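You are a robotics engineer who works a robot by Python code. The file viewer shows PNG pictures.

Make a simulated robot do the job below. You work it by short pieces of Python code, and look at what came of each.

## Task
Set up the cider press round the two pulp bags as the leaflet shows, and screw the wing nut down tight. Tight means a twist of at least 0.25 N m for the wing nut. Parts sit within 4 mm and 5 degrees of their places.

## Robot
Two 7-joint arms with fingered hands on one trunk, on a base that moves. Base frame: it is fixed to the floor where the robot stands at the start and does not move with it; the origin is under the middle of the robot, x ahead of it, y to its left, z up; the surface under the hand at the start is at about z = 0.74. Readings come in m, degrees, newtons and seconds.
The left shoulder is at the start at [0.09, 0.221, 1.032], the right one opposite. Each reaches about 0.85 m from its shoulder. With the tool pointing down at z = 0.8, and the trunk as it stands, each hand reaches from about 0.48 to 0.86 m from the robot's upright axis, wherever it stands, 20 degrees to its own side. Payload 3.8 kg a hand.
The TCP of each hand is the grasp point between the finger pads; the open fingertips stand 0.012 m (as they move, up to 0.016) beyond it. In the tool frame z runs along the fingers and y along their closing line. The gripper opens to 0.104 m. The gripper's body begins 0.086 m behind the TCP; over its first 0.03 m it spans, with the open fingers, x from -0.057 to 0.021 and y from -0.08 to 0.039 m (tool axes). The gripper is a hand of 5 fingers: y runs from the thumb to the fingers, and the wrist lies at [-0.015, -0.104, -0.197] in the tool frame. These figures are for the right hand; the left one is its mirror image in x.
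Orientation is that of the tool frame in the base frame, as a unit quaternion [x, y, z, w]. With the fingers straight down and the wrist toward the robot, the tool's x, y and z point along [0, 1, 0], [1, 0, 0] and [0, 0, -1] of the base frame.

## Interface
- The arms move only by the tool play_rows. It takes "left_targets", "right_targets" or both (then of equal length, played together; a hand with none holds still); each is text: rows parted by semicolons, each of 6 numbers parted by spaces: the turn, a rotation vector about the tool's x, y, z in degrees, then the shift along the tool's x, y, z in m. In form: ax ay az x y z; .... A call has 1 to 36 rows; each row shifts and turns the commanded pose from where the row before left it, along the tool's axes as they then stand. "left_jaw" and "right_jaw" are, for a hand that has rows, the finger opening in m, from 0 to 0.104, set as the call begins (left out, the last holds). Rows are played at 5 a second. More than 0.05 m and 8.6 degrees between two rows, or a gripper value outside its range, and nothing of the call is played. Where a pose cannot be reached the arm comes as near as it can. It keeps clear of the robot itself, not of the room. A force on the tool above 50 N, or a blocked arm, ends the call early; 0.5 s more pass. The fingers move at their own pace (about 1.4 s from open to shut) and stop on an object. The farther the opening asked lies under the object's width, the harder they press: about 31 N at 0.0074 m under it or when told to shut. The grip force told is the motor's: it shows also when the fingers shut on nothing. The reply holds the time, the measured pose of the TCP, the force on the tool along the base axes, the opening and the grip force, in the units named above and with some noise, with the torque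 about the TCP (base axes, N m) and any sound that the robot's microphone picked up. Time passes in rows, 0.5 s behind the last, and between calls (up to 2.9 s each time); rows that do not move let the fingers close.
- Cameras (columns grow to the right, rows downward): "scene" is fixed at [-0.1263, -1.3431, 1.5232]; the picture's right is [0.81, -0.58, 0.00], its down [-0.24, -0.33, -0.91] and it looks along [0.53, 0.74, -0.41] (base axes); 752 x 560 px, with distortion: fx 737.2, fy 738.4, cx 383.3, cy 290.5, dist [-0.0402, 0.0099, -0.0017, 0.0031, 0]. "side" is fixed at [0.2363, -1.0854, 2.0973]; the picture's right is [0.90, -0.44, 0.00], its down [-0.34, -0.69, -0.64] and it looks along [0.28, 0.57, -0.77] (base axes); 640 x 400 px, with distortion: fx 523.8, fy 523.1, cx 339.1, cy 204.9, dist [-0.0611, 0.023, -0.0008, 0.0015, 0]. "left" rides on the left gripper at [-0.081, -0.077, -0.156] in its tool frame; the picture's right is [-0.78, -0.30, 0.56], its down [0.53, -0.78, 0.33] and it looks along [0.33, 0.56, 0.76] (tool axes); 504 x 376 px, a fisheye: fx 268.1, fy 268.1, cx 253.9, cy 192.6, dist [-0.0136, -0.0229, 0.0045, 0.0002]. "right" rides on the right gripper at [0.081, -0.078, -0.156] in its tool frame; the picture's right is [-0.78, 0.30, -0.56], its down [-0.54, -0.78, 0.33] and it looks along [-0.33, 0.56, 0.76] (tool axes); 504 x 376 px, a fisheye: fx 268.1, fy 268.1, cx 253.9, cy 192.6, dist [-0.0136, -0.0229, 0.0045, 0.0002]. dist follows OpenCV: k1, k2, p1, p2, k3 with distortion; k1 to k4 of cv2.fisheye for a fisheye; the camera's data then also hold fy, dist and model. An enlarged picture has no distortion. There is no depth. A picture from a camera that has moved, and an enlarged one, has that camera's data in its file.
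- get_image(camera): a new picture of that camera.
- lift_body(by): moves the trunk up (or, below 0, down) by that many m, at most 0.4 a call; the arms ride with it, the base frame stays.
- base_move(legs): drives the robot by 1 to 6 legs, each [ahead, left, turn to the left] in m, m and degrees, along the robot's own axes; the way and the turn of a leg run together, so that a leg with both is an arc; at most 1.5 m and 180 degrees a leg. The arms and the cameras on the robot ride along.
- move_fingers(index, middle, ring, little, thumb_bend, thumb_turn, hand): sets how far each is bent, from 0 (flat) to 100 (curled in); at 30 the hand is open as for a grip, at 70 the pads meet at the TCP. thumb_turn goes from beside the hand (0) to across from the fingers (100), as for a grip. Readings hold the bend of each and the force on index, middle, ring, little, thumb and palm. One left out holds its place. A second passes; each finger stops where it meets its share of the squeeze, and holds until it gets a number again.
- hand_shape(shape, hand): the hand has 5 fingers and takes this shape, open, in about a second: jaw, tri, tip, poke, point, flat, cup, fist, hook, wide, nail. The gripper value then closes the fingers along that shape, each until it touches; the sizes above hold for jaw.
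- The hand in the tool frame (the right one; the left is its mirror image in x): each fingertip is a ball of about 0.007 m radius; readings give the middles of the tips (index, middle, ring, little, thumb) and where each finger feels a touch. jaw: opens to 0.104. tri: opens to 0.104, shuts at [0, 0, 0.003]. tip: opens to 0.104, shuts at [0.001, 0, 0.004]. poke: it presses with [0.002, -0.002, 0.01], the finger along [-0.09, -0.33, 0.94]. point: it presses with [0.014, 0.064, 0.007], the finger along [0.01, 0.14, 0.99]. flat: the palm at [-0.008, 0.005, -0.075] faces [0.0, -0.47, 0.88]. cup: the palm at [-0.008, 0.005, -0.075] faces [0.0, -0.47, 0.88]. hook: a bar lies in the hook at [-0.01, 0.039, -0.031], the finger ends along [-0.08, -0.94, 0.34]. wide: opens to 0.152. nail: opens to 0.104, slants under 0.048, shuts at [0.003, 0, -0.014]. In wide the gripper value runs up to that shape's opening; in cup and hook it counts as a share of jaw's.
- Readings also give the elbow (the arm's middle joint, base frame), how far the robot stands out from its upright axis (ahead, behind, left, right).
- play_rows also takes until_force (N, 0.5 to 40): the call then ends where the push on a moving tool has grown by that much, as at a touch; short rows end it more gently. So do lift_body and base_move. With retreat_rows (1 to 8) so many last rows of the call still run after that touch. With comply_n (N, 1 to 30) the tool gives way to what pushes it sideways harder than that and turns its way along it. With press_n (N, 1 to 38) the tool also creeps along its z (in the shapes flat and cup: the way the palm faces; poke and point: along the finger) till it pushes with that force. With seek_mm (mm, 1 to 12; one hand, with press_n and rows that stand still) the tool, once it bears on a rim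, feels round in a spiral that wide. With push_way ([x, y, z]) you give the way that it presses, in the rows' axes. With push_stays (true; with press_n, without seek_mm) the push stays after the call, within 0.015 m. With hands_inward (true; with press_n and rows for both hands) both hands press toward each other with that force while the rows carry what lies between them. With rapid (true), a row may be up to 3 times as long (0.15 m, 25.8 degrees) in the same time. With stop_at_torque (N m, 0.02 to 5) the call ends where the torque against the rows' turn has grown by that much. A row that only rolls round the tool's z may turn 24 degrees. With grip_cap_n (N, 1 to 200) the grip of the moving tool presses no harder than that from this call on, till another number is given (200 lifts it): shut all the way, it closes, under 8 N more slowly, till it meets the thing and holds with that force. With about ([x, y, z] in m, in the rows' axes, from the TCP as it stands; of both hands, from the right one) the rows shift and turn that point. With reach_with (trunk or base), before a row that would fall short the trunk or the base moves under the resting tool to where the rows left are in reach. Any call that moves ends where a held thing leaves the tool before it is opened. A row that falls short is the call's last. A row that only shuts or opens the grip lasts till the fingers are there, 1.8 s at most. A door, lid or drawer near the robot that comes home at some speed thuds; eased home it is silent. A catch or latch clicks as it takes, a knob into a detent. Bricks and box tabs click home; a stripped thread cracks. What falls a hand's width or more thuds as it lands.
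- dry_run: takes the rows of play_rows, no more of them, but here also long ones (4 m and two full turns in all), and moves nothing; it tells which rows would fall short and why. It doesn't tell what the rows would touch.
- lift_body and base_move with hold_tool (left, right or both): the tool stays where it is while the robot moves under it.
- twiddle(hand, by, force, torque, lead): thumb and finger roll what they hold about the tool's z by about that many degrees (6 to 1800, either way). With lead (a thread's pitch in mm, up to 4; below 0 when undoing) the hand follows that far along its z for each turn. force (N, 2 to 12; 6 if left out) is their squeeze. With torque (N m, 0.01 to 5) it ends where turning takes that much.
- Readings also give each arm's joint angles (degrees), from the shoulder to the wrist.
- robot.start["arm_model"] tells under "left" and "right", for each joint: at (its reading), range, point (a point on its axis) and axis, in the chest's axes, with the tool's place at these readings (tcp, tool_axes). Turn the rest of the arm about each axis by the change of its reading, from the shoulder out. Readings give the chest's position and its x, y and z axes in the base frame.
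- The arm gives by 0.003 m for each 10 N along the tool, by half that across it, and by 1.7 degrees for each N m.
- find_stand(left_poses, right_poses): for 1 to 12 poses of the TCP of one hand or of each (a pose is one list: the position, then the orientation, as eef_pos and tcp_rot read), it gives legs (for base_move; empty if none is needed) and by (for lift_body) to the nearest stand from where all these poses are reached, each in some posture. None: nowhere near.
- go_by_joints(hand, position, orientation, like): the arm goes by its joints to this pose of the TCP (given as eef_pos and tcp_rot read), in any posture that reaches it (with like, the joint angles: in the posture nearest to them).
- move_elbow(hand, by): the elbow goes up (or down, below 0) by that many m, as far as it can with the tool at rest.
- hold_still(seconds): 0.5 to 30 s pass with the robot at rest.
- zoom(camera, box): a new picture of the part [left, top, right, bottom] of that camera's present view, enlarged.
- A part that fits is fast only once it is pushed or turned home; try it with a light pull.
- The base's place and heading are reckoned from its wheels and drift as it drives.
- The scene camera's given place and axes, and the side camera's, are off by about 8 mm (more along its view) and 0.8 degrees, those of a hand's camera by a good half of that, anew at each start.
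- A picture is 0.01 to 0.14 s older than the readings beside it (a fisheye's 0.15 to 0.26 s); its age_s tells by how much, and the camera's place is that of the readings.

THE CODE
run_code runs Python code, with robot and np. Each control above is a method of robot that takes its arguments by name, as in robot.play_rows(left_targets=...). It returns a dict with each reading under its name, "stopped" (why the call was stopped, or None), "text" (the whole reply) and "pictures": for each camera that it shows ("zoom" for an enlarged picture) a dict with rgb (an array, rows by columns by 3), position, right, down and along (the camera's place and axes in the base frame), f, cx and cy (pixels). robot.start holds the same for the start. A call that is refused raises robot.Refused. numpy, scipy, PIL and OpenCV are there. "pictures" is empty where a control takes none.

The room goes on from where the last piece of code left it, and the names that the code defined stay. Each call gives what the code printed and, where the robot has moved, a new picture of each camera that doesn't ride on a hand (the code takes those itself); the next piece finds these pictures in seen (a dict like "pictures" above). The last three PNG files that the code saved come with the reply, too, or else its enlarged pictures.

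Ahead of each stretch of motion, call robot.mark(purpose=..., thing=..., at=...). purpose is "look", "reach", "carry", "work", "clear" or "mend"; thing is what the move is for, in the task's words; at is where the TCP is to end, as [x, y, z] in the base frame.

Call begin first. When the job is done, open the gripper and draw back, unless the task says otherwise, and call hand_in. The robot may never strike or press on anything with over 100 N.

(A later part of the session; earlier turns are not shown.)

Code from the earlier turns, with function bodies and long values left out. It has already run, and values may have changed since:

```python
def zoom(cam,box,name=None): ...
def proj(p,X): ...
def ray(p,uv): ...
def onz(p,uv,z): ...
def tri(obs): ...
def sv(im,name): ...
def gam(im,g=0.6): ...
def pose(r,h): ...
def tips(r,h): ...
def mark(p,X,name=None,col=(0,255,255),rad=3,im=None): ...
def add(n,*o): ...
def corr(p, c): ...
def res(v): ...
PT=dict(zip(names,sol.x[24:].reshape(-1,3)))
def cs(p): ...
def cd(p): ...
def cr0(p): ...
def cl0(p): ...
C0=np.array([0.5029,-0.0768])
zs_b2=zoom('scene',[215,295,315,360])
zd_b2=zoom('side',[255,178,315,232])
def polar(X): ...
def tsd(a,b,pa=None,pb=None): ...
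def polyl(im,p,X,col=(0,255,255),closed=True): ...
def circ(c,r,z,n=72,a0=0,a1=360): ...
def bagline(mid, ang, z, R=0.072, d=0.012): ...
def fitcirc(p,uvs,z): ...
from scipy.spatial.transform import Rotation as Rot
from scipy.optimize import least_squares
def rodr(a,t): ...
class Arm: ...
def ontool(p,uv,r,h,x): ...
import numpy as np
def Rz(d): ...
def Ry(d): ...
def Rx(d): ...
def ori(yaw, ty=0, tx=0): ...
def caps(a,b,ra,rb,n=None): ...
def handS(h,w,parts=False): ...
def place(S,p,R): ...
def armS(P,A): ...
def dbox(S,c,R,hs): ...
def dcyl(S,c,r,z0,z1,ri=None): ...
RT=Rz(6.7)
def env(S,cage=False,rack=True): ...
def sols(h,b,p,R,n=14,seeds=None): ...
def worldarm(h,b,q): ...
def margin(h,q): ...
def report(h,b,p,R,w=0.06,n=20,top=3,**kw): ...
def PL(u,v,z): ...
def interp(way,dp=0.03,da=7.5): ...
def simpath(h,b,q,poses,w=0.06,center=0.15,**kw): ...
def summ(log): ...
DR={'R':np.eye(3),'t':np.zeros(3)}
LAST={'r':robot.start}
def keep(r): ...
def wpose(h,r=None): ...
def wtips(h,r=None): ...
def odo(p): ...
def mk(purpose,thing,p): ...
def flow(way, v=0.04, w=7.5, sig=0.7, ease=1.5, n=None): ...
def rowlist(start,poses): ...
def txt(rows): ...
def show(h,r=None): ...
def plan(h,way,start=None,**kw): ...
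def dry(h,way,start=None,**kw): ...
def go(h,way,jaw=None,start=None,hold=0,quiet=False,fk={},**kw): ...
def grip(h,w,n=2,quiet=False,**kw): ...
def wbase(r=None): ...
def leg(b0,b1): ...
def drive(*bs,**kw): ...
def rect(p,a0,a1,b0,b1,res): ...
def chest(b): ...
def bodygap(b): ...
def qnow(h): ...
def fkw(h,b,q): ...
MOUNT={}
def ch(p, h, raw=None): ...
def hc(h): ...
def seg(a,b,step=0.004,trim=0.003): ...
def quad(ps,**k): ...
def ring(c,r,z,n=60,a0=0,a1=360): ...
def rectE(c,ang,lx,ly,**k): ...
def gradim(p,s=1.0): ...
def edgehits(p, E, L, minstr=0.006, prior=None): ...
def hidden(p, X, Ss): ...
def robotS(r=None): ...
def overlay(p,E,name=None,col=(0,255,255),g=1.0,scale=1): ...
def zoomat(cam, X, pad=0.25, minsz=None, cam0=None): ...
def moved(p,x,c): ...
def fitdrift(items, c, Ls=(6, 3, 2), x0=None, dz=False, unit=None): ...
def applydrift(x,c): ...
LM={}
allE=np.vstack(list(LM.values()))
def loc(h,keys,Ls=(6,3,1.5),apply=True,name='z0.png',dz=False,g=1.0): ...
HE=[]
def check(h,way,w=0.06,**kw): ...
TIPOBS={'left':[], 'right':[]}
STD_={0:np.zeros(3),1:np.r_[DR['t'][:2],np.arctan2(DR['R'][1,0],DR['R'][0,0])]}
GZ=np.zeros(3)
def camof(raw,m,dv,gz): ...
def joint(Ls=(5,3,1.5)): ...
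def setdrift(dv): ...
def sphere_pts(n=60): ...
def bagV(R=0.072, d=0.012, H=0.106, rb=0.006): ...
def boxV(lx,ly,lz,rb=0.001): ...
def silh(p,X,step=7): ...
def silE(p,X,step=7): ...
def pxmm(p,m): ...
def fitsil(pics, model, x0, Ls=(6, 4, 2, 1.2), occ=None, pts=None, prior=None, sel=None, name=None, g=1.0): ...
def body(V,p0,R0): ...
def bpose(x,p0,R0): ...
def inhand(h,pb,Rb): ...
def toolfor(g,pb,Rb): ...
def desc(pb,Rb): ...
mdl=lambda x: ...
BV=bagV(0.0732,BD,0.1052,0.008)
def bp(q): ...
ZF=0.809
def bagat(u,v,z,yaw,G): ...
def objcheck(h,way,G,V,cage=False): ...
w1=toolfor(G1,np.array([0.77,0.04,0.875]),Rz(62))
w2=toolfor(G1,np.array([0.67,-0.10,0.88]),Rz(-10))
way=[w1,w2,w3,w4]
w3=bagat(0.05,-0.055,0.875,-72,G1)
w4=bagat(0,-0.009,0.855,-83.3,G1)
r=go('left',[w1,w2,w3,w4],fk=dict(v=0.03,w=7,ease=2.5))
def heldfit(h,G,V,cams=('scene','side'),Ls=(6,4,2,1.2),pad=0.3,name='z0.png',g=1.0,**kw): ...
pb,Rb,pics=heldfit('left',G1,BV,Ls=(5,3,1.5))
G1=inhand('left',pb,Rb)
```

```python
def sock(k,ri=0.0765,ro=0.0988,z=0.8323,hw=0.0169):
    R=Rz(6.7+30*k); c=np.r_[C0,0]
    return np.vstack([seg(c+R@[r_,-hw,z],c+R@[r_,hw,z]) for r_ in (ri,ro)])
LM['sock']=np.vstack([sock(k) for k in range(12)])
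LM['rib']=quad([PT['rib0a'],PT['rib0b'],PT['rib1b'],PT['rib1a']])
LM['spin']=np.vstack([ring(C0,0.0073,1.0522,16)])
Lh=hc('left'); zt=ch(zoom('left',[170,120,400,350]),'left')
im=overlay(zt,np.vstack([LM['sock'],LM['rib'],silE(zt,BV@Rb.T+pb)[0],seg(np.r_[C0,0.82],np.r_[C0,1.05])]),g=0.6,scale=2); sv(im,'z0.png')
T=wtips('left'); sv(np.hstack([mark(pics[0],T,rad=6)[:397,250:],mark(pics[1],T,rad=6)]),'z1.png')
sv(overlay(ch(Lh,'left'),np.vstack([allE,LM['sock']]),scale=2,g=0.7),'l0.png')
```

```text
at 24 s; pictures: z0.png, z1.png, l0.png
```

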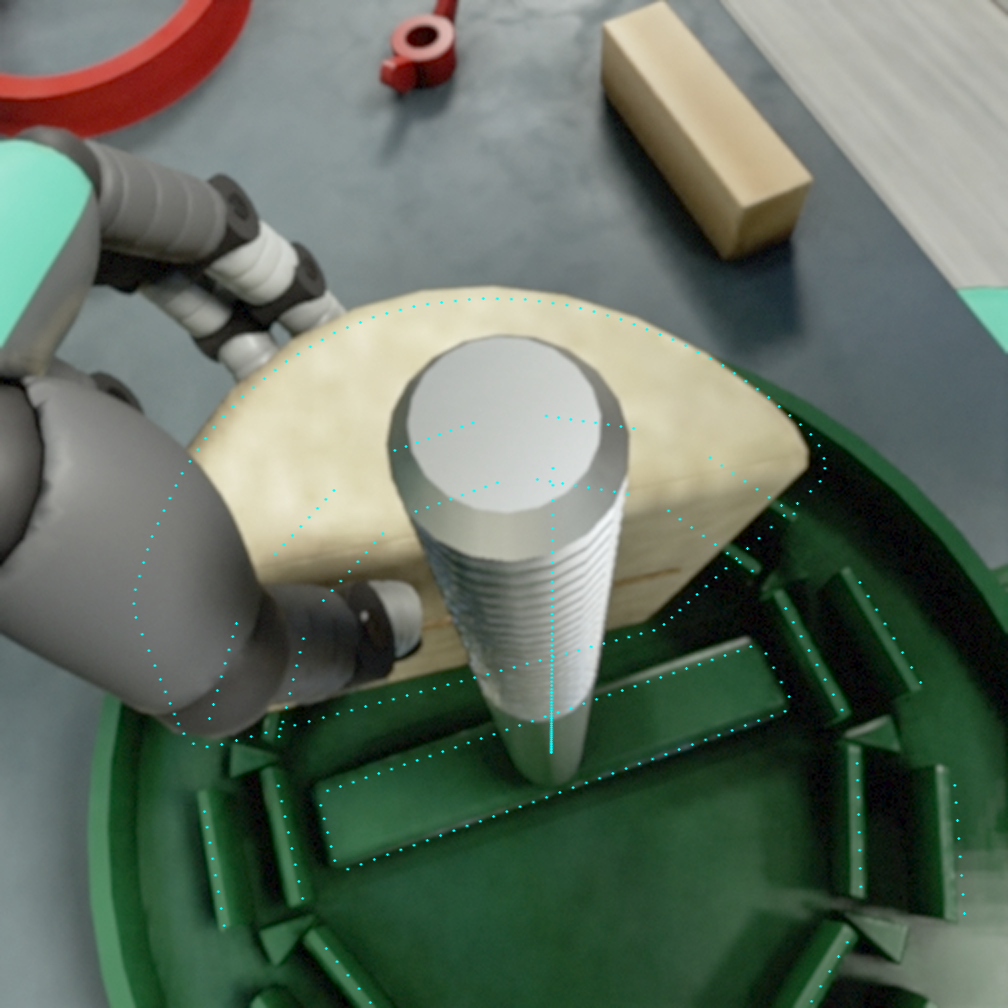

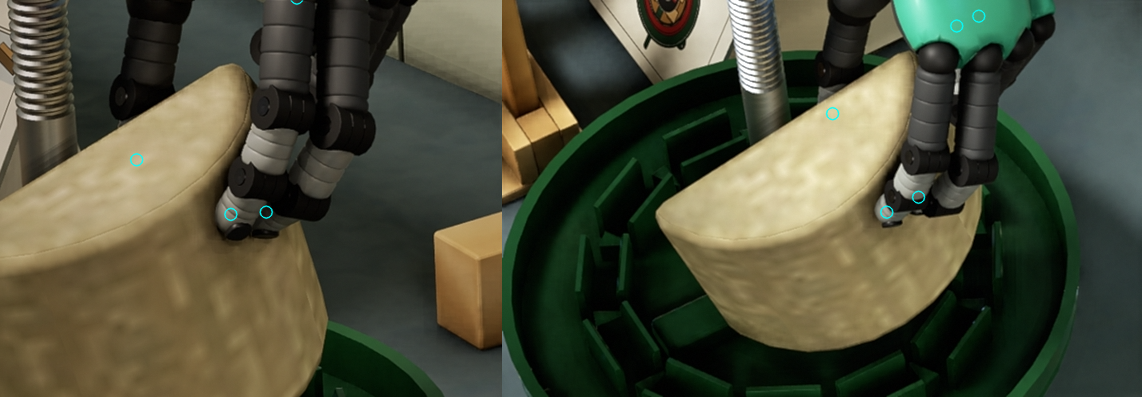

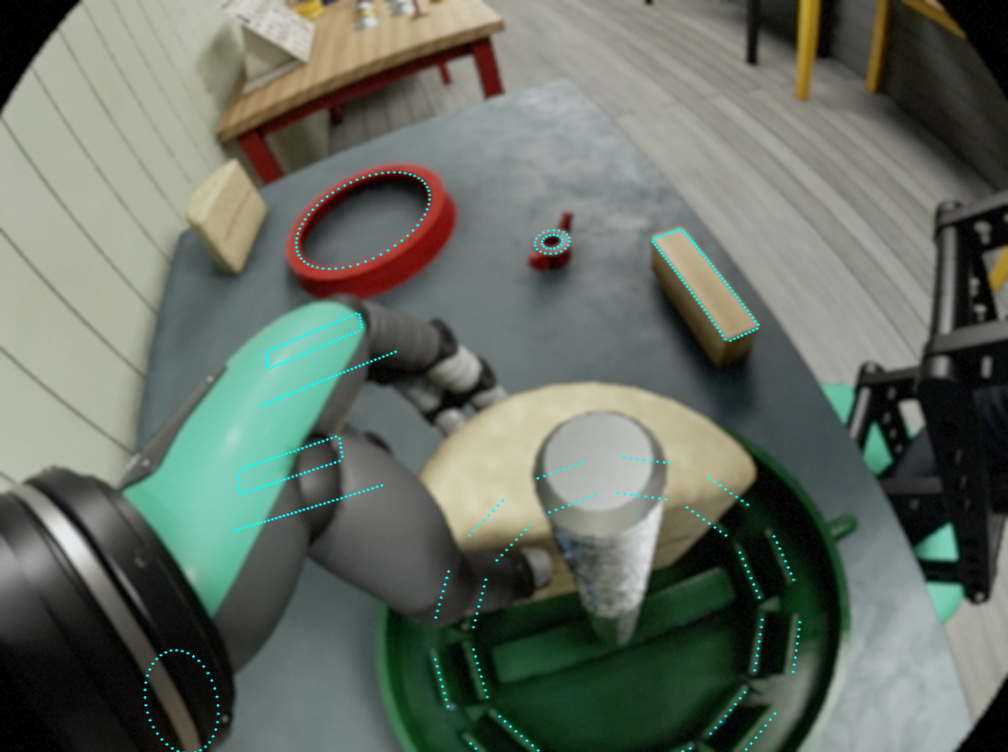

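```python
PTOBS=[]   # (hand, stand, raw picture, uv, world point, sigma mm)
def joint(Ls=(5,3,1.5),verbose=True):
    ks=sorted(STD_); v=np.r_[MOUNT['left'],MOUNT['right'],GZ,np.concatenate([STD_[k] for k in ks]),np.zeros(3*len(HE))]; nk=15+3*len(ks)
    def un(v): return {'left':v[:6],'right':v[6:12]},v[12:15],{k:v[15+3*i:18+3*i] for i,k in enumerate(ks)},v[nk:].reshape(-1,3)
    for Lmm in Ls:
        M,gz,Dv,N=un(v); data=[]
        for j,(h,k,items,rr) in enumerate(HE):
            for raw,E in items:
                gradim(raw); q=camof(raw,M[h]+np.r_[N[j],0,0,0],Dv[k],gz); kk=pxmm(q,E[:,:3].mean(0))
                i,hit,n=edgehits(q,E,max(2,Lmm*kk))
                if len(i): data.append((h,k,raw,E[i,:3],hit,n,kk,j))
        def f(v,split=False):
            M,gz,Dv,N=un(v); o=[((proj(camof(raw,M[h]+np.r_[N[j],0,0,0],Dv[k],gz),X)-hit)*n).sum(1)/kk for h,k,raw,X,hit,n,kk,j in data]
            if split: return o
            o=[np.sign(e)*np.sqrt(np.log1p((e/(0.25*Lmm))**2))*0.25*Lmm*0.5 for e in o]
            for h,k,raw,uv,X,sg in PTOBS:
                q=camof(raw,M[h],Dv[k],gz); o.append((proj(q,X)[0]-uv)/pxmm(q,X)/sg)
            for h in TIPOBS:
                for raw,uv,X in TIPOBS[h]: o.append((proj(camof(raw,M[h],np.zeros(3),np.zeros(3)),X)[0]-uv)/3.8/0.8)
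                o.append(M[h][:3]/0.007); o.append(M[h][3:]/0.004)
            o.append(gz/[0.002,0.002,0.002]); o.append(Dv[0]/[0.002,0.002,0.002]); o.append(N.ravel()/0.001)
            return np.concatenate(o)
        v=least_squares(f,v,x_scale=0.001,max_nfev=8).x
    M,gz,Dv,N=un(v)
    for h in M: print(h,np.degrees(M[h][:3]),M[h][3:]*1e3)
    print('gz',gz[0]*1e3,np.degrees(gz[1:]),{k:(np.round(d_[:2]*1e3,1),round(np.degrees(d_[2]),3)) for k,d_ in Dv.items()}); print('noise',np.round(np.degrees(N),2).tolist())
    print([(d_[0][0],d_[1],round(float(np.median(np.abs(e))),2)) for d_,e in zip(data,f(v,True))])
    for h,k,raw,uv,X,sg in PTOBS: q=camof(raw,M[h],Dv[k],gz); print('pt',(proj(q,X)[0]-uv)/pxmm(q,X))
    for h in TIPOBS:
        for raw,uv,X in TIPOBS[h]: print('tip',(proj(camof(raw,M[h],np.zeros(3),np.zeros(3)),X)[0]-uv)/3.8)
    return M,gz,Dv
ztraw=zoom('left',[170,120,400,350])
PTOBS.append(('left',1,ztraw,(np.array([504,425])+0.5)/2-0.5,PT['spin'],0.3))
visS=np.vstack([sock(k) for k in (0,1,2,5,6)]+[seg(PT['rib0a'],PT['rib1a']),seg(PT['rib1a'],PT['rib1b']),seg(PT['rib0a'],PT['rib0b'])])
x=loc('left',['B','nut','hoop'],apply=False,name=None)
HE[-1][2].append((ztraw,visS))
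M,gz,Dv=joint()
```

```text
drift mm [-0.05 -0.86] deg 0.189 [] (156, 0.17782967235447905, 0.7948717948717948)
left [ 0.3704  0.3812 -0.0998] [ 0.2812  0.7194 -5.052 ]
right [-0.0435 -0.2289  0.0636] [-3.5022 -3.7937 -2.7255]
gz -2.3031941655299875 [-0.0722 -0.0947] {0: (array([-1. ,  0.7]), np.float64(-0.009)), 1: (array([1.5, 7. ]), np.float64(-0.556))}
noise [[-0.0, -0.0, 0.0], [0.01, 0.01, 0.0], [-0.01, 0.06, 0.0], [-0.01, 0.01, -0.0], [0.01, -0.06, -0.02]]
[('r', 0, 0.47), ('r', 0, 0.21), ('r', 0, 0.4), ('l', 0, 0.75), ('l', 0, 0.31), ('l', 0, 0.45), ('l', 1, 0.67), ('l', 1, 0.61), ('l', 1, 0.34), ('l', 1, 0.67), ('l', 1, 0.29), ('l', 1, 0.61), ('l', 1, 1.3), ('l', 1, 0.14), ('l', 1, 0.42), ('l', 1, 0.69), ('l', 1, 0.72)]
pt [0.0907 0.1085]
tip [ 0.8616 -0.423 ]
tip [ 0.4435 -0.0495]
tip [-1.4876 -0.4398]
at 24 s; pictures: 111_zoom.png, 112_zoom.png, 113_zoom.png
```

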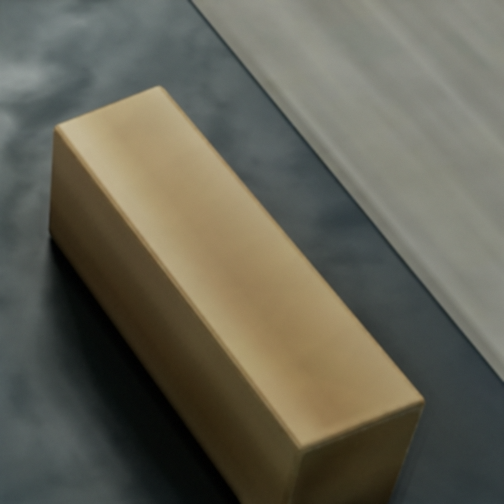

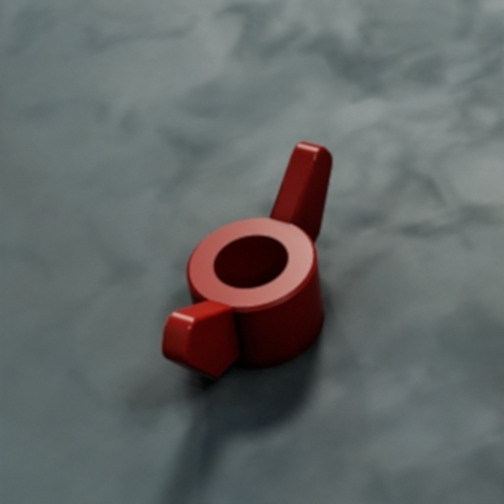

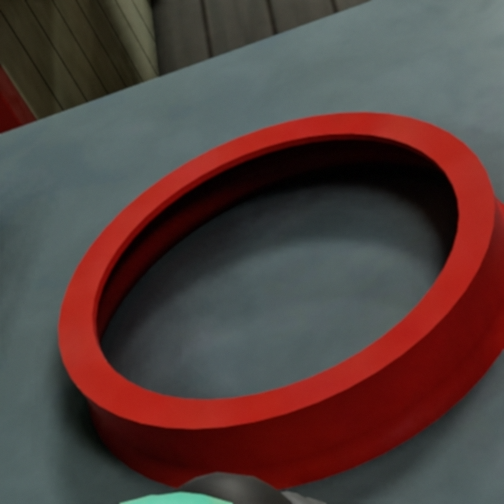

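```python
def setdrift(dv):
    c=np.array([0.5,-0.1,0.9]); D0_=Rot.from_rotvec([0,0,dv[2]]).as_matrix(); G=Rot.from_rotvec([GZ[1],GZ[2],0]).as_matrix()
    DR['R']=G@D0_; DR['t']=c+G@(np.array([dv[0],dv[1],0])-c)+np.array([0,0,GZ[0]])
MOUNT.update(M); STD_.update(Dv); GZ[:]=gz; setdrift(Dv[1]); print(wpose('left')[0])
zt=ch(ztraw,'left'); zt['wt']=0.5
spS=caps(np.r_[C0,0.82],np.r_[C0,1.048],0.0095,0.0095)
pb0,Rb0=pb,Rb
x,stat=fitsil(pics+[zt],body(BV,pb0,Rb0),np.zeros(6),Ls=(4,3,1.5),occ=np.vstack([robotS(),spS]),name='z0.png',g=0.8); pb,Rb=bpose(x,pb0,Rb0); print(stat,desc(pb,Rb),x)
G1=inhand('left',pb,Rb)
print('thumb in bag',Rb.T@(wtips('left')[4]-pb),'index',Rb.T@(wtips('left')[0]-pb),'middle',Rb.T@(wtips('left')[1]-pb),'tcp',Rb.T@(wpose('left')[0]-pb))
```

```text
[ 0.5307 -0.1265  0.9399]
[(147, 0.23), (102, 0.24), (56, 0.81)] p [ 0.527  -0.0806  0.8512] yaw -84.76 tilt [-14.48  -2.21] [-0.     -0.0003  0.0003  0.0014 -0.0014 -0.0014]
thumb in bag [0.0109 0.019  0.0838] index [0.0761 0.0139 0.0888] middle [0.0709 0.0296 0.0783] tcp [0.0446 0.0223 0.0866]
at 24 s; pictures: z0.png
```

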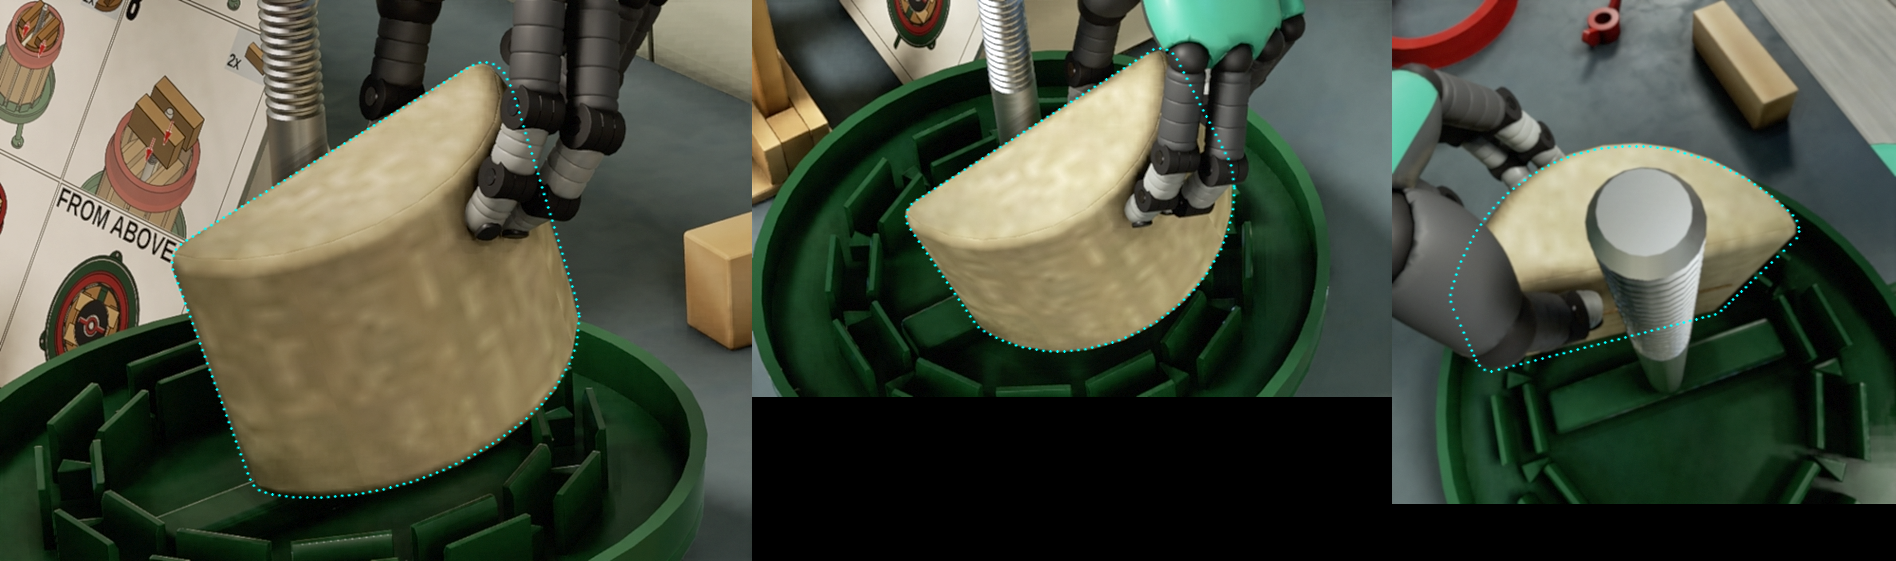

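```python
pf,Rf=bagat(0.0005,0.0,0.8085,-83.3,G1)
Rf2=Rot.from_rotvec(np.radians(1.5)*RT[:,1]).as_matrix()@Rf
pa,Ra=wpose('left'); rv=Rot.from_matrix(Rf2@Ra.T).as_rotvec(); print(np.degrees(rv),pf-pa)
ps=[]
for fr,fz in [(0.2,0.02),(0.5,0.1),(0.8,0.24),(1,0.42),(1,0.58),(1,0.66)]:
    ps.append((np.r_[pa[:2]+fr*(pf-pa)[:2],pa[2]+fz*(pf-pa)[2]],Rot.from_rotvec(rv*fr).as_matrix()@Ra))
for p,R in ps:
    X=BV@(R@G1[1]).T+p+R@G1[0]; lo=X[X[:,2]<0.833]; print(np.round(X[:,2].min(),4), np.round(np.linalg.norm(lo[:,:2]-C0,axis=1).max(),4) if len(lo) else '', round(env(place(handS('left',0.055),p,R))['spindle'],4))
t=robot.dry_run(left_targets=txt(rowlist((pa,Ra),ps+[(pf,Rf2)])))['text']; print(t)
if t.startswith('every'):
    r=keep(robot.play_rows(left_targets=txt(rowlist((pa,Ra),ps)))); show('left')
    if not r['stopped'] and r['left_contact_force'][2]<0:
        r=go('left',[(pf-[0,0,0.004],Rf2)],start=ps[-1],fk=dict(v=0.005,ease=0.5),until_force=8)
pb,Rb,pics=heldfit('left',G1,BV,Ls=(6,4,2,1.5),sel=lambda p,X: X[:,2]>0.838)
print(RT.T@(pb-np.r_[C0,0]))
```

```text
[-2.5948 16.1001  1.5825] [ 0.0001  0.0081 -0.0448]
0.8376  0.0075
0.8398  0.0059
0.8401  0.0044
0.8335  0.0035
0.8263 0.073 0.0035
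0.8227 0.0743 0.0035
every row is in reach
left fingertips at the last pose, as now bent (base frame): [[0.527, -0.151, 0.9], [0.54, -0.144, 0.889], [0.59, -0.104, 0.931], [0.602, -0.101, 0.927], [0.522, -0.086, 0.895]]
left t=25.4 stop: None p [ 0.5275 -0.1174  0.9147] yaw -80.3 z [-0.636 -0.107 -0.764] F [-2.8, -0.7, 1.7] M [-0.08, -0.19, -0.03] w 0.0407 g 24.4 [10.5, 10.9, 0.0, 0.1, 22.8, 0.0] q [72.4, 94.2, -99.0, 90.6, 150.6, -65.4, -55.3] 
   >> left_touch: [[-0.0092, 0.0254, 0.0052], [0.0081, 0.0225, 0.0046], -, -, [0.0001, -0.0287, 0.0024]]
   >> left joints allow a turn about the tool's z of: [80.0, -210.0]
[(101, 0.13), (58, 0.11)] p [ 0.5111 -0.0728  0.8281] yaw -84.94 tilt [-7.13 -2.54] shift [13.5  3.  -0.8] turn [ 2.76 -8.98 -1.53]
[0.0086 0.003  0.8281]
at 25 s; pictures: scene, side, z0.png
```

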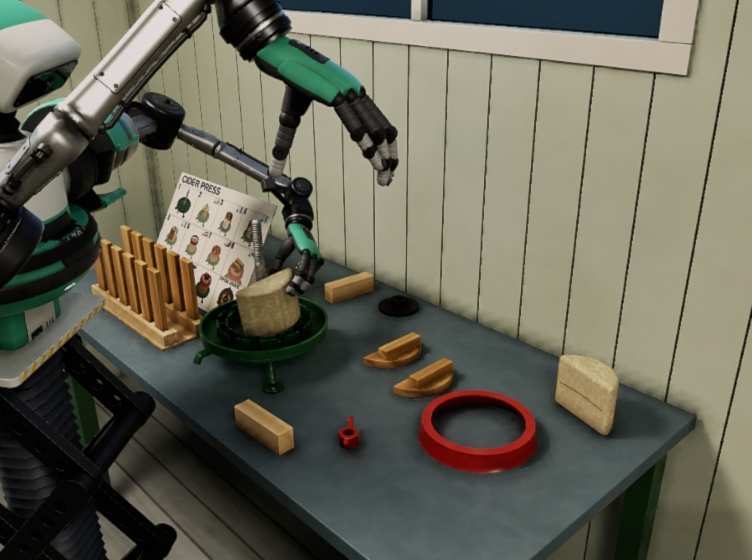

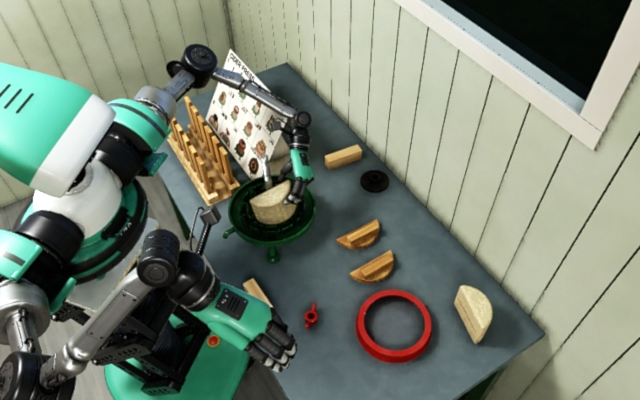

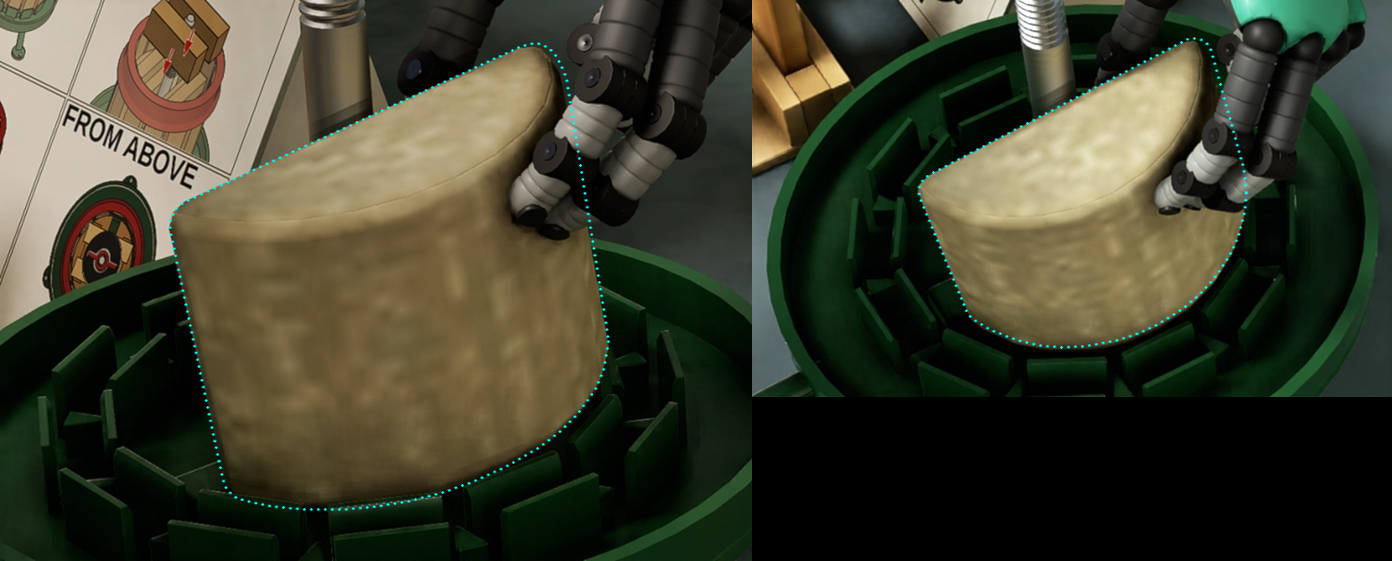

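```python
G1=inhand('left',pb,Rb)
ztraw=zoom('left',[170,120,400,350]); zt=ch(ztraw,'left'); zt['wt']=0.5
pics=[zoomat(c,(BV@Rb.T+pb)[::11],pad=0.3) for c in ('scene','side')]
pb0,Rb0=pb,Rb
x,stat=fitsil(pics+[zt],body(BV,pb0,Rb0),np.zeros(6),Ls=(4,3,1.5),occ=np.vstack([robotS(),spS]),name='z0.png',g=0.8,sel=lambda p,X: (X[:,2]>0.838)|(p is zt)); pb,Rb=bpose(x,pb0,Rb0); print(stat,desc(pb,Rb),x)
G1=inhand('left',pb,Rb)
def uvz(X): return np.round((np.array(X)-np.r_[C0,0])@RT,4)
print('origin',uvz(pb),'z axis',np.degrees(RT.T@Rb[:,2])[:2],'thumb',uvz(wtips('left')[4]),'tcp',uvz(wpose('left')[0]),'tcp in bag',Rb.T@(wpose('left')[0]-pb))
X=BV@Rb.T+pb; print('lowest',uvz(X[X[:,2].argmin()]))
sv(overlay(zt,np.vstack([LM['sock'],LM['rib']]),g=0.6,scale=2),'z1.png')
```

```text
[(97, 0.17), (59, 0.19), (45, 0.91)] p [ 0.5107 -0.0731  0.8274] yaw -84.58 tilt [-6.97 -1.99] [-0.0004 -0.0003 -0.0007 -0.0105  0.0026  0.0065]
origin [0.0082 0.0028 0.8274] z axis [-7.1557 -1.162 ] thumb [ 0.0154 -0.0102  0.9128] tcp [ 0.0197 -0.0432  0.9147] tcp in bag [0.0437 0.0234 0.0861]
lowest [-0.0534 -0.0171  0.8192]
at 25 s; pictures: z0.png, z1.png
```

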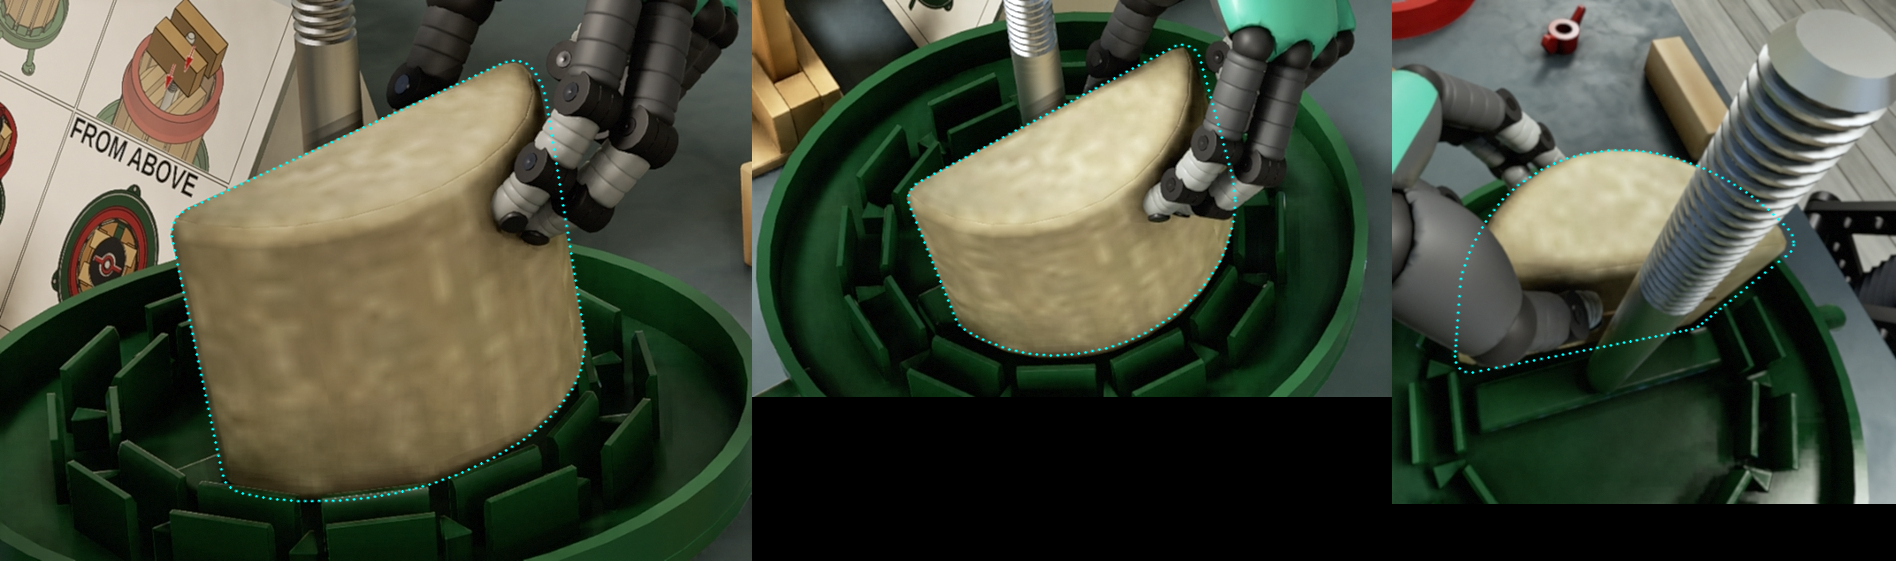

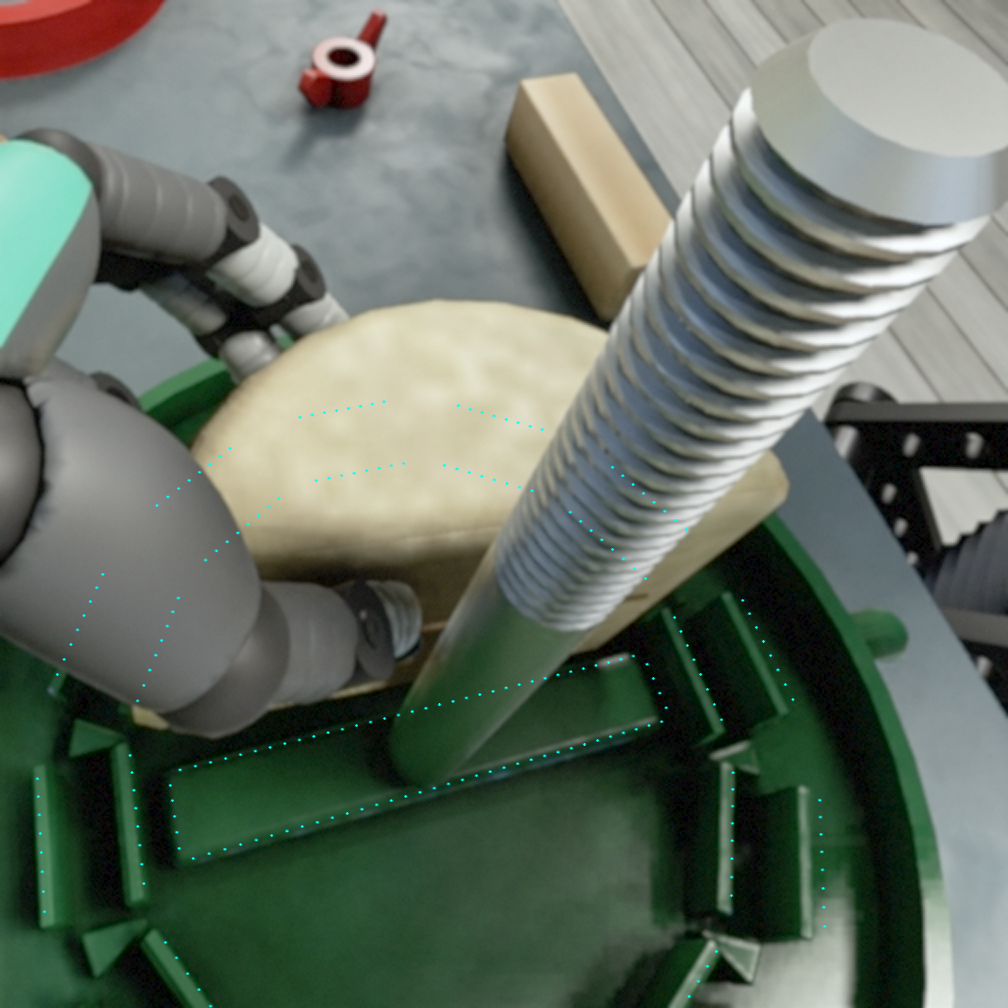

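```python
print(robot.dry_run(left_targets='0 0 0 0 0 0')['text']); print(np.round(tips(LAST['r'],'left'),4))
print('cmd expected',odo(ps[-1][0]),'meas',LAST['r']['left_eef_pos']); print(LAST['r']['chest position'])
rr=robot.get_image(camera='left'); print(rr['text'],rr['taken'])
```

```text
every row is in reach
left fingertips at the last pose, as now bent (base frame): [[0.527, -0.15, 0.915], [0.54, -0.144, 0.904], [0.591, -0.104, 0.947], [0.602, -0.101, 0.942], [0.523, -0.087, 0.91]]
[[ 0.5228 -0.1511  0.9204]
 [ 0.5373 -0.1446  0.9082]
 [ 0.5877 -0.1044  0.9515]
 [ 0.5981 -0.1013  0.9464]
 [ 0.5187 -0.0871  0.915 ]]
cmd expected [0.5304, -0.1203, 0.9126] meas [0.5272, -0.1193, 0.9169]
[0.0198, -0.1748, 1.2316]
taken
at 25 s; pictures: scene, side
```

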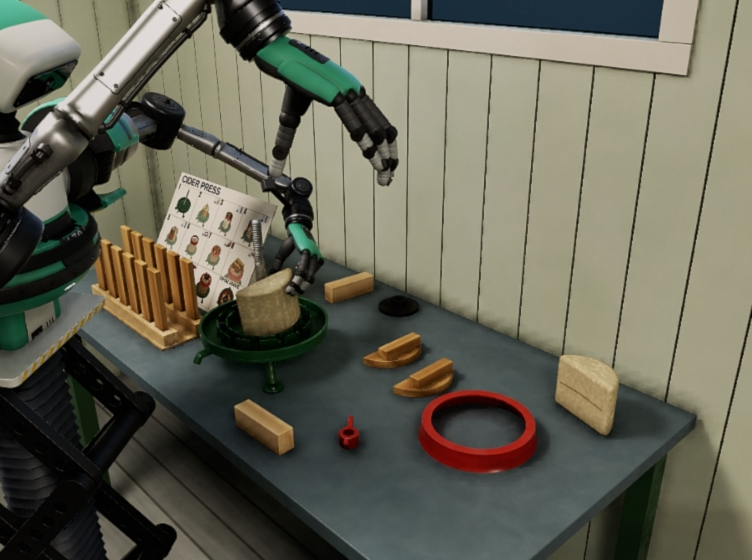

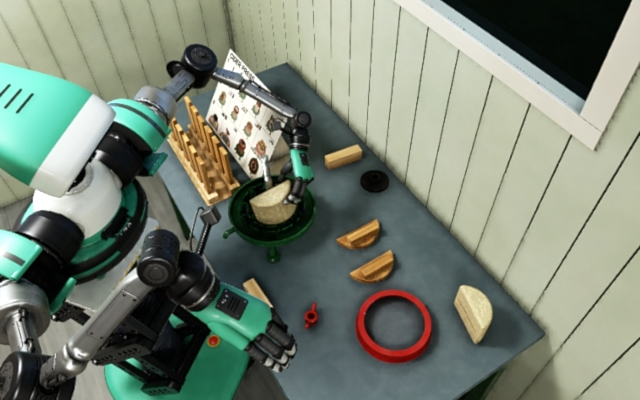

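```python
def cmdpose(h):
    # commanded pose, from the fingertips that a dry run reports
    import re,ast
    base=np.array(LAST['r'][h+'_fingertips'])
    def q(rows):
        t=robot.dry_run(**{h+'_targets':rows})['text']; return np.array(ast.literal_eval(re.search(r'base frame\): (\[\[.*\]\])',t).group(1)))
    A=[];B=[]
    for s_ in ([0,0,0],[1.1113,0,0],[0,1.1117,0],[0,0,1.1119],[-1.2127,0,0],[0,-1.2131,0],[0,0,-1.2137]):
        try: B.append(q('0 0 0 %g %g %g'%tuple(s_))); A.append(base+s_)
        except Exception as e: pass
    A=np.vstack(A);B=np.vstack(B); R,_=Rot.align_vectors(B-B.mean(0),A-A.mean(0)); R=R.as_matrix(); p=B.mean(0)-R@A.mean(0)
    res_=np.abs(A@R.T+p-B).max()
    return DR['R']@p+DR['t'],DR['R']@R,res_,len(A)
cp,cR,e_,n_=cmdpose('left'); print(cp,e_,n_,ps[-1][0],np.degrees(Rot.from_matrix(cR@ps[-1][1].T).as_rotvec()),np.degrees(Rot.from_matrix(wpose('left')[1]@ps[-1][1].T).as_rotvec()))
```

```text
[ 0.5309 -0.117   0.91  ] 0.0011832620835019458 35 [ 0.5308 -0.1184  0.9103] [ 0.0428  0.4367 -0.1289] [ 0.0248  0.372  -0.2719]
at 25 s; pictures: scene, side
```

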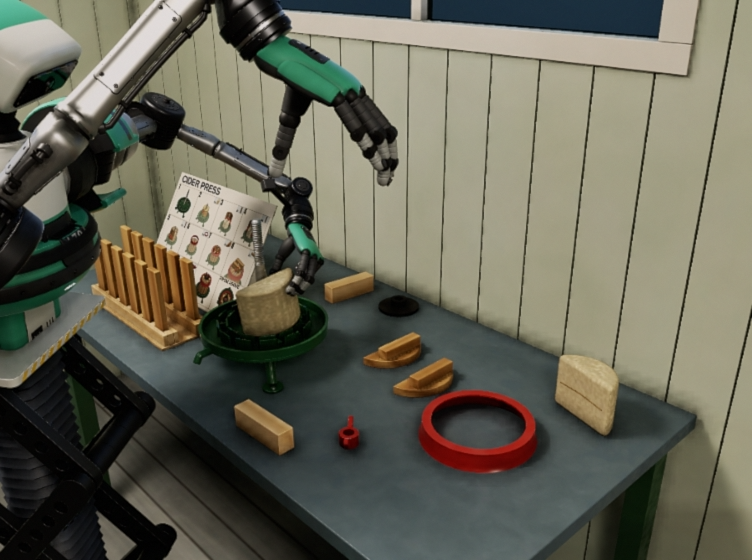

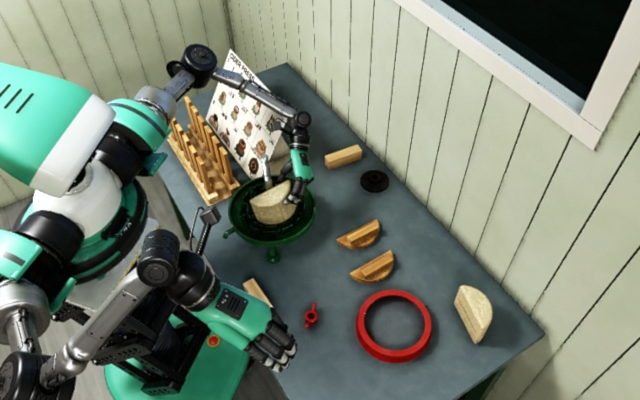

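```python
mk('mend','pulp bag',PL(0.0225,-0.043,0.895))
Rl=Rot.from_rotvec(np.radians(4.0)*RT[:,0]).as_matrix()@Rz(1.0)@cR
s0=(cp,cR)
r=go('left',[(PL(0.017,-0.048,0.913),Rl),(PL(0.0075,-0.049,0.9095),Rl),(PL(0.0075,-0.049,0.906),Rl)],start=s0,fk=dict(v=0.005,w=3,ease=1,sig=0.4),hold=2)
pb,Rb,pics=heldfit('left',G1,BV,Ls=(8,5,3,1.5),sel=lambda p,X: X[:,2]>0.838)
print('origin',uvz(pb),'z axis',np.degrees(RT.T@Rb[:,2])[:2],'thumb',uvz(wtips('left')[4]),'tcp',uvz(wpose('left')[0]),'tcp in bag',Rb.T@(wpose('left')[0]-pb))
X=BV@Rb.T+pb; print('lowest',uvz(X[X[:,2].argmin()]))
```

```text
left t=27.0 stop: None p [ 0.5173 -0.1244  0.9071] yaw -78.9 z [-0.64  -0.069 -0.766] F [3.9, 0.7, -4.1] M [0.01, -0.13, -0.03] w 0.041 g 24.5 [10.8, 10.6, 0.0, 0.0, 22.6, 0.0] q [71.8, 94.9, -98.1, 95.0, 145.8, -61.7, -48.6] 
   >> left_mean force: [2.82, 0.67, -3.66]
   >> left_touch: [[-0.0093, 0.0252, 0.005], [0.0088, 0.0231, 0.0049], -, -, [0.0013, -0.0287, 0.0037]]
   >> right_mean force: [0.6, -0.01, -0.04]
   >> left joints allow a turn about the tool's z of: [90.0, -220.0]
[(86, 0.12), (52, 0.11)] p [ 0.5026 -0.0729  0.8248] yaw -84.77 tilt [-8.53 -8.13] shift [3.8 1.6 1.6] turn [ 2.29 -1.86 -1.78]
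origin [0.0001 0.0039 0.8248] z axis [-9.423  -7.0836] thumb [ 0.0056 -0.0165  0.9068] tcp [ 0.0087 -0.049   0.9071] tcp in bag [0.0416 0.024  0.0856]
lowest [-0.0522 -0.0325  0.8114]
at 27 s; pictures: scene, side, z0.png
```

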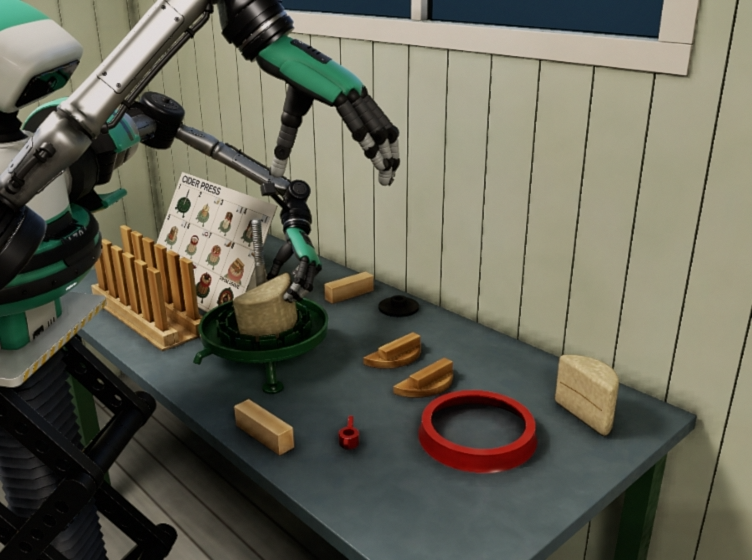

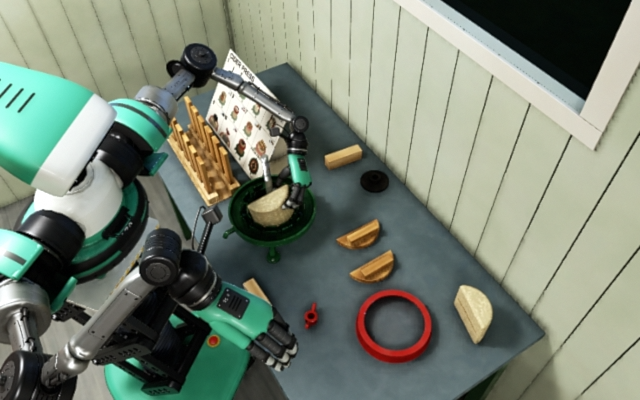

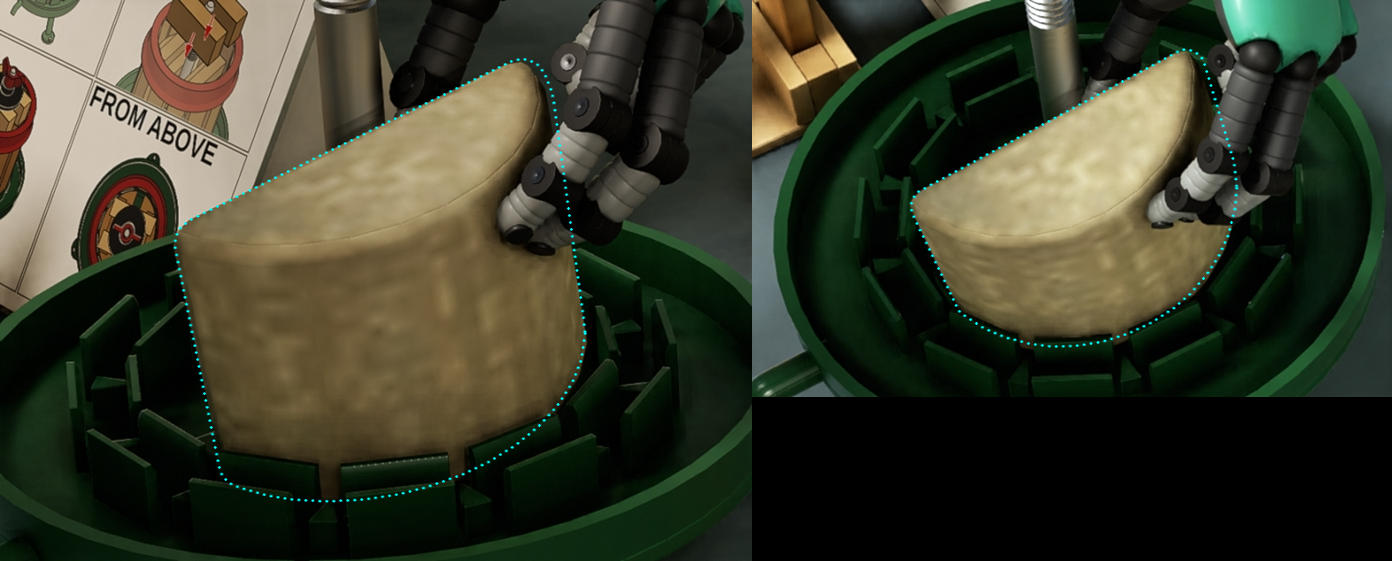

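```python
G1=inhand('left',pb,Rb)
s0=(PL(0.0075,-0.049,0.906),Rl)
Rm=Rot.from_rotvec(np.radians(-6.0)*RT[:,0]).as_matrix()@Rl
Rh=Rot.from_rotvec(np.radians(-1.5)*RT[:,0]).as_matrix()@Rl
r=go('left',[(PL(0.011,-0.048,0.901),Rh),(PL(0.0235,-0.0425,0.8935),Rm)],start=s0,fk=dict(v=0.005,w=3,ease=1,sig=0.4),hold=2)
CM=(PL(0.0235,-0.0425,0.8935),Rm)
pics=[zoomat(c,(BV@Rz(-83.3).T+PL(0,0,0.8085))[::11],pad=0.3) for c in ('scene','side')]
def bagfit(pb0,Rb0,pics,occ=None,Ls=(6,4,2,1.5)):
    x,stat=fitsil(pics,body(BV,pb0,Rb0),np.zeros(6),Ls=Ls,occ=robotS() if occ is None else occ,name='z0.png',g=0.8,sel=lambda p,X: (X[:,2]>0.838)); pb,Rb=bpose(x,pb0,Rb0)
    print(stat,'origin',uvz(pb),'z axis',np.degrees(RT.T@Rb[:,2])[:2],desc(pb,Rb)); return pb,Rb
pb,Rb=bagfit(PL(0,0,0.8085),Rz(-83.3),pics); print('thumb',uvz(wtips('left')[4]))
```

```text
left t=28.7 stop: None p [ 0.5306 -0.1172  0.8959] yaw -79.3 z [-0.636 -0.144 -0.758] F [0.5, -0.8, -3.2] M [0.09, -0.01, 0.05] w 0.0399 g 22.9 [12.1, 8.5, 0.1, 0.0, 21.8, 0.0] q [70.1, 92.5, -100.9, 88.0, 155.5, -63.8, -61.1] 
   >> left_mean force: [0.07, 0.09, -3.69]
   >> left_touch: [[-0.0099, 0.027, 0.0052], [0.007, 0.0232, 0.0054], -, -, [-0.0026, -0.0288, 0.0027]]
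   >> right_mean force: [0.23, -0.24, -0.01]
   >> left joints allow a turn about the tool's z of: [80.0, -220.0]
[(89, 0.1), (52, 0.11)] origin [-0.0034  0.0006  0.81  ] z axis [ 0.2168 -0.2758] p [ 0.4995 -0.0766  0.81  ] yaw -83.92 tilt [ 0.25 -0.25]
thumb [ 0.0176 -0.0112  0.8926]
at 29 s; pictures: scene, side, z0.png
```

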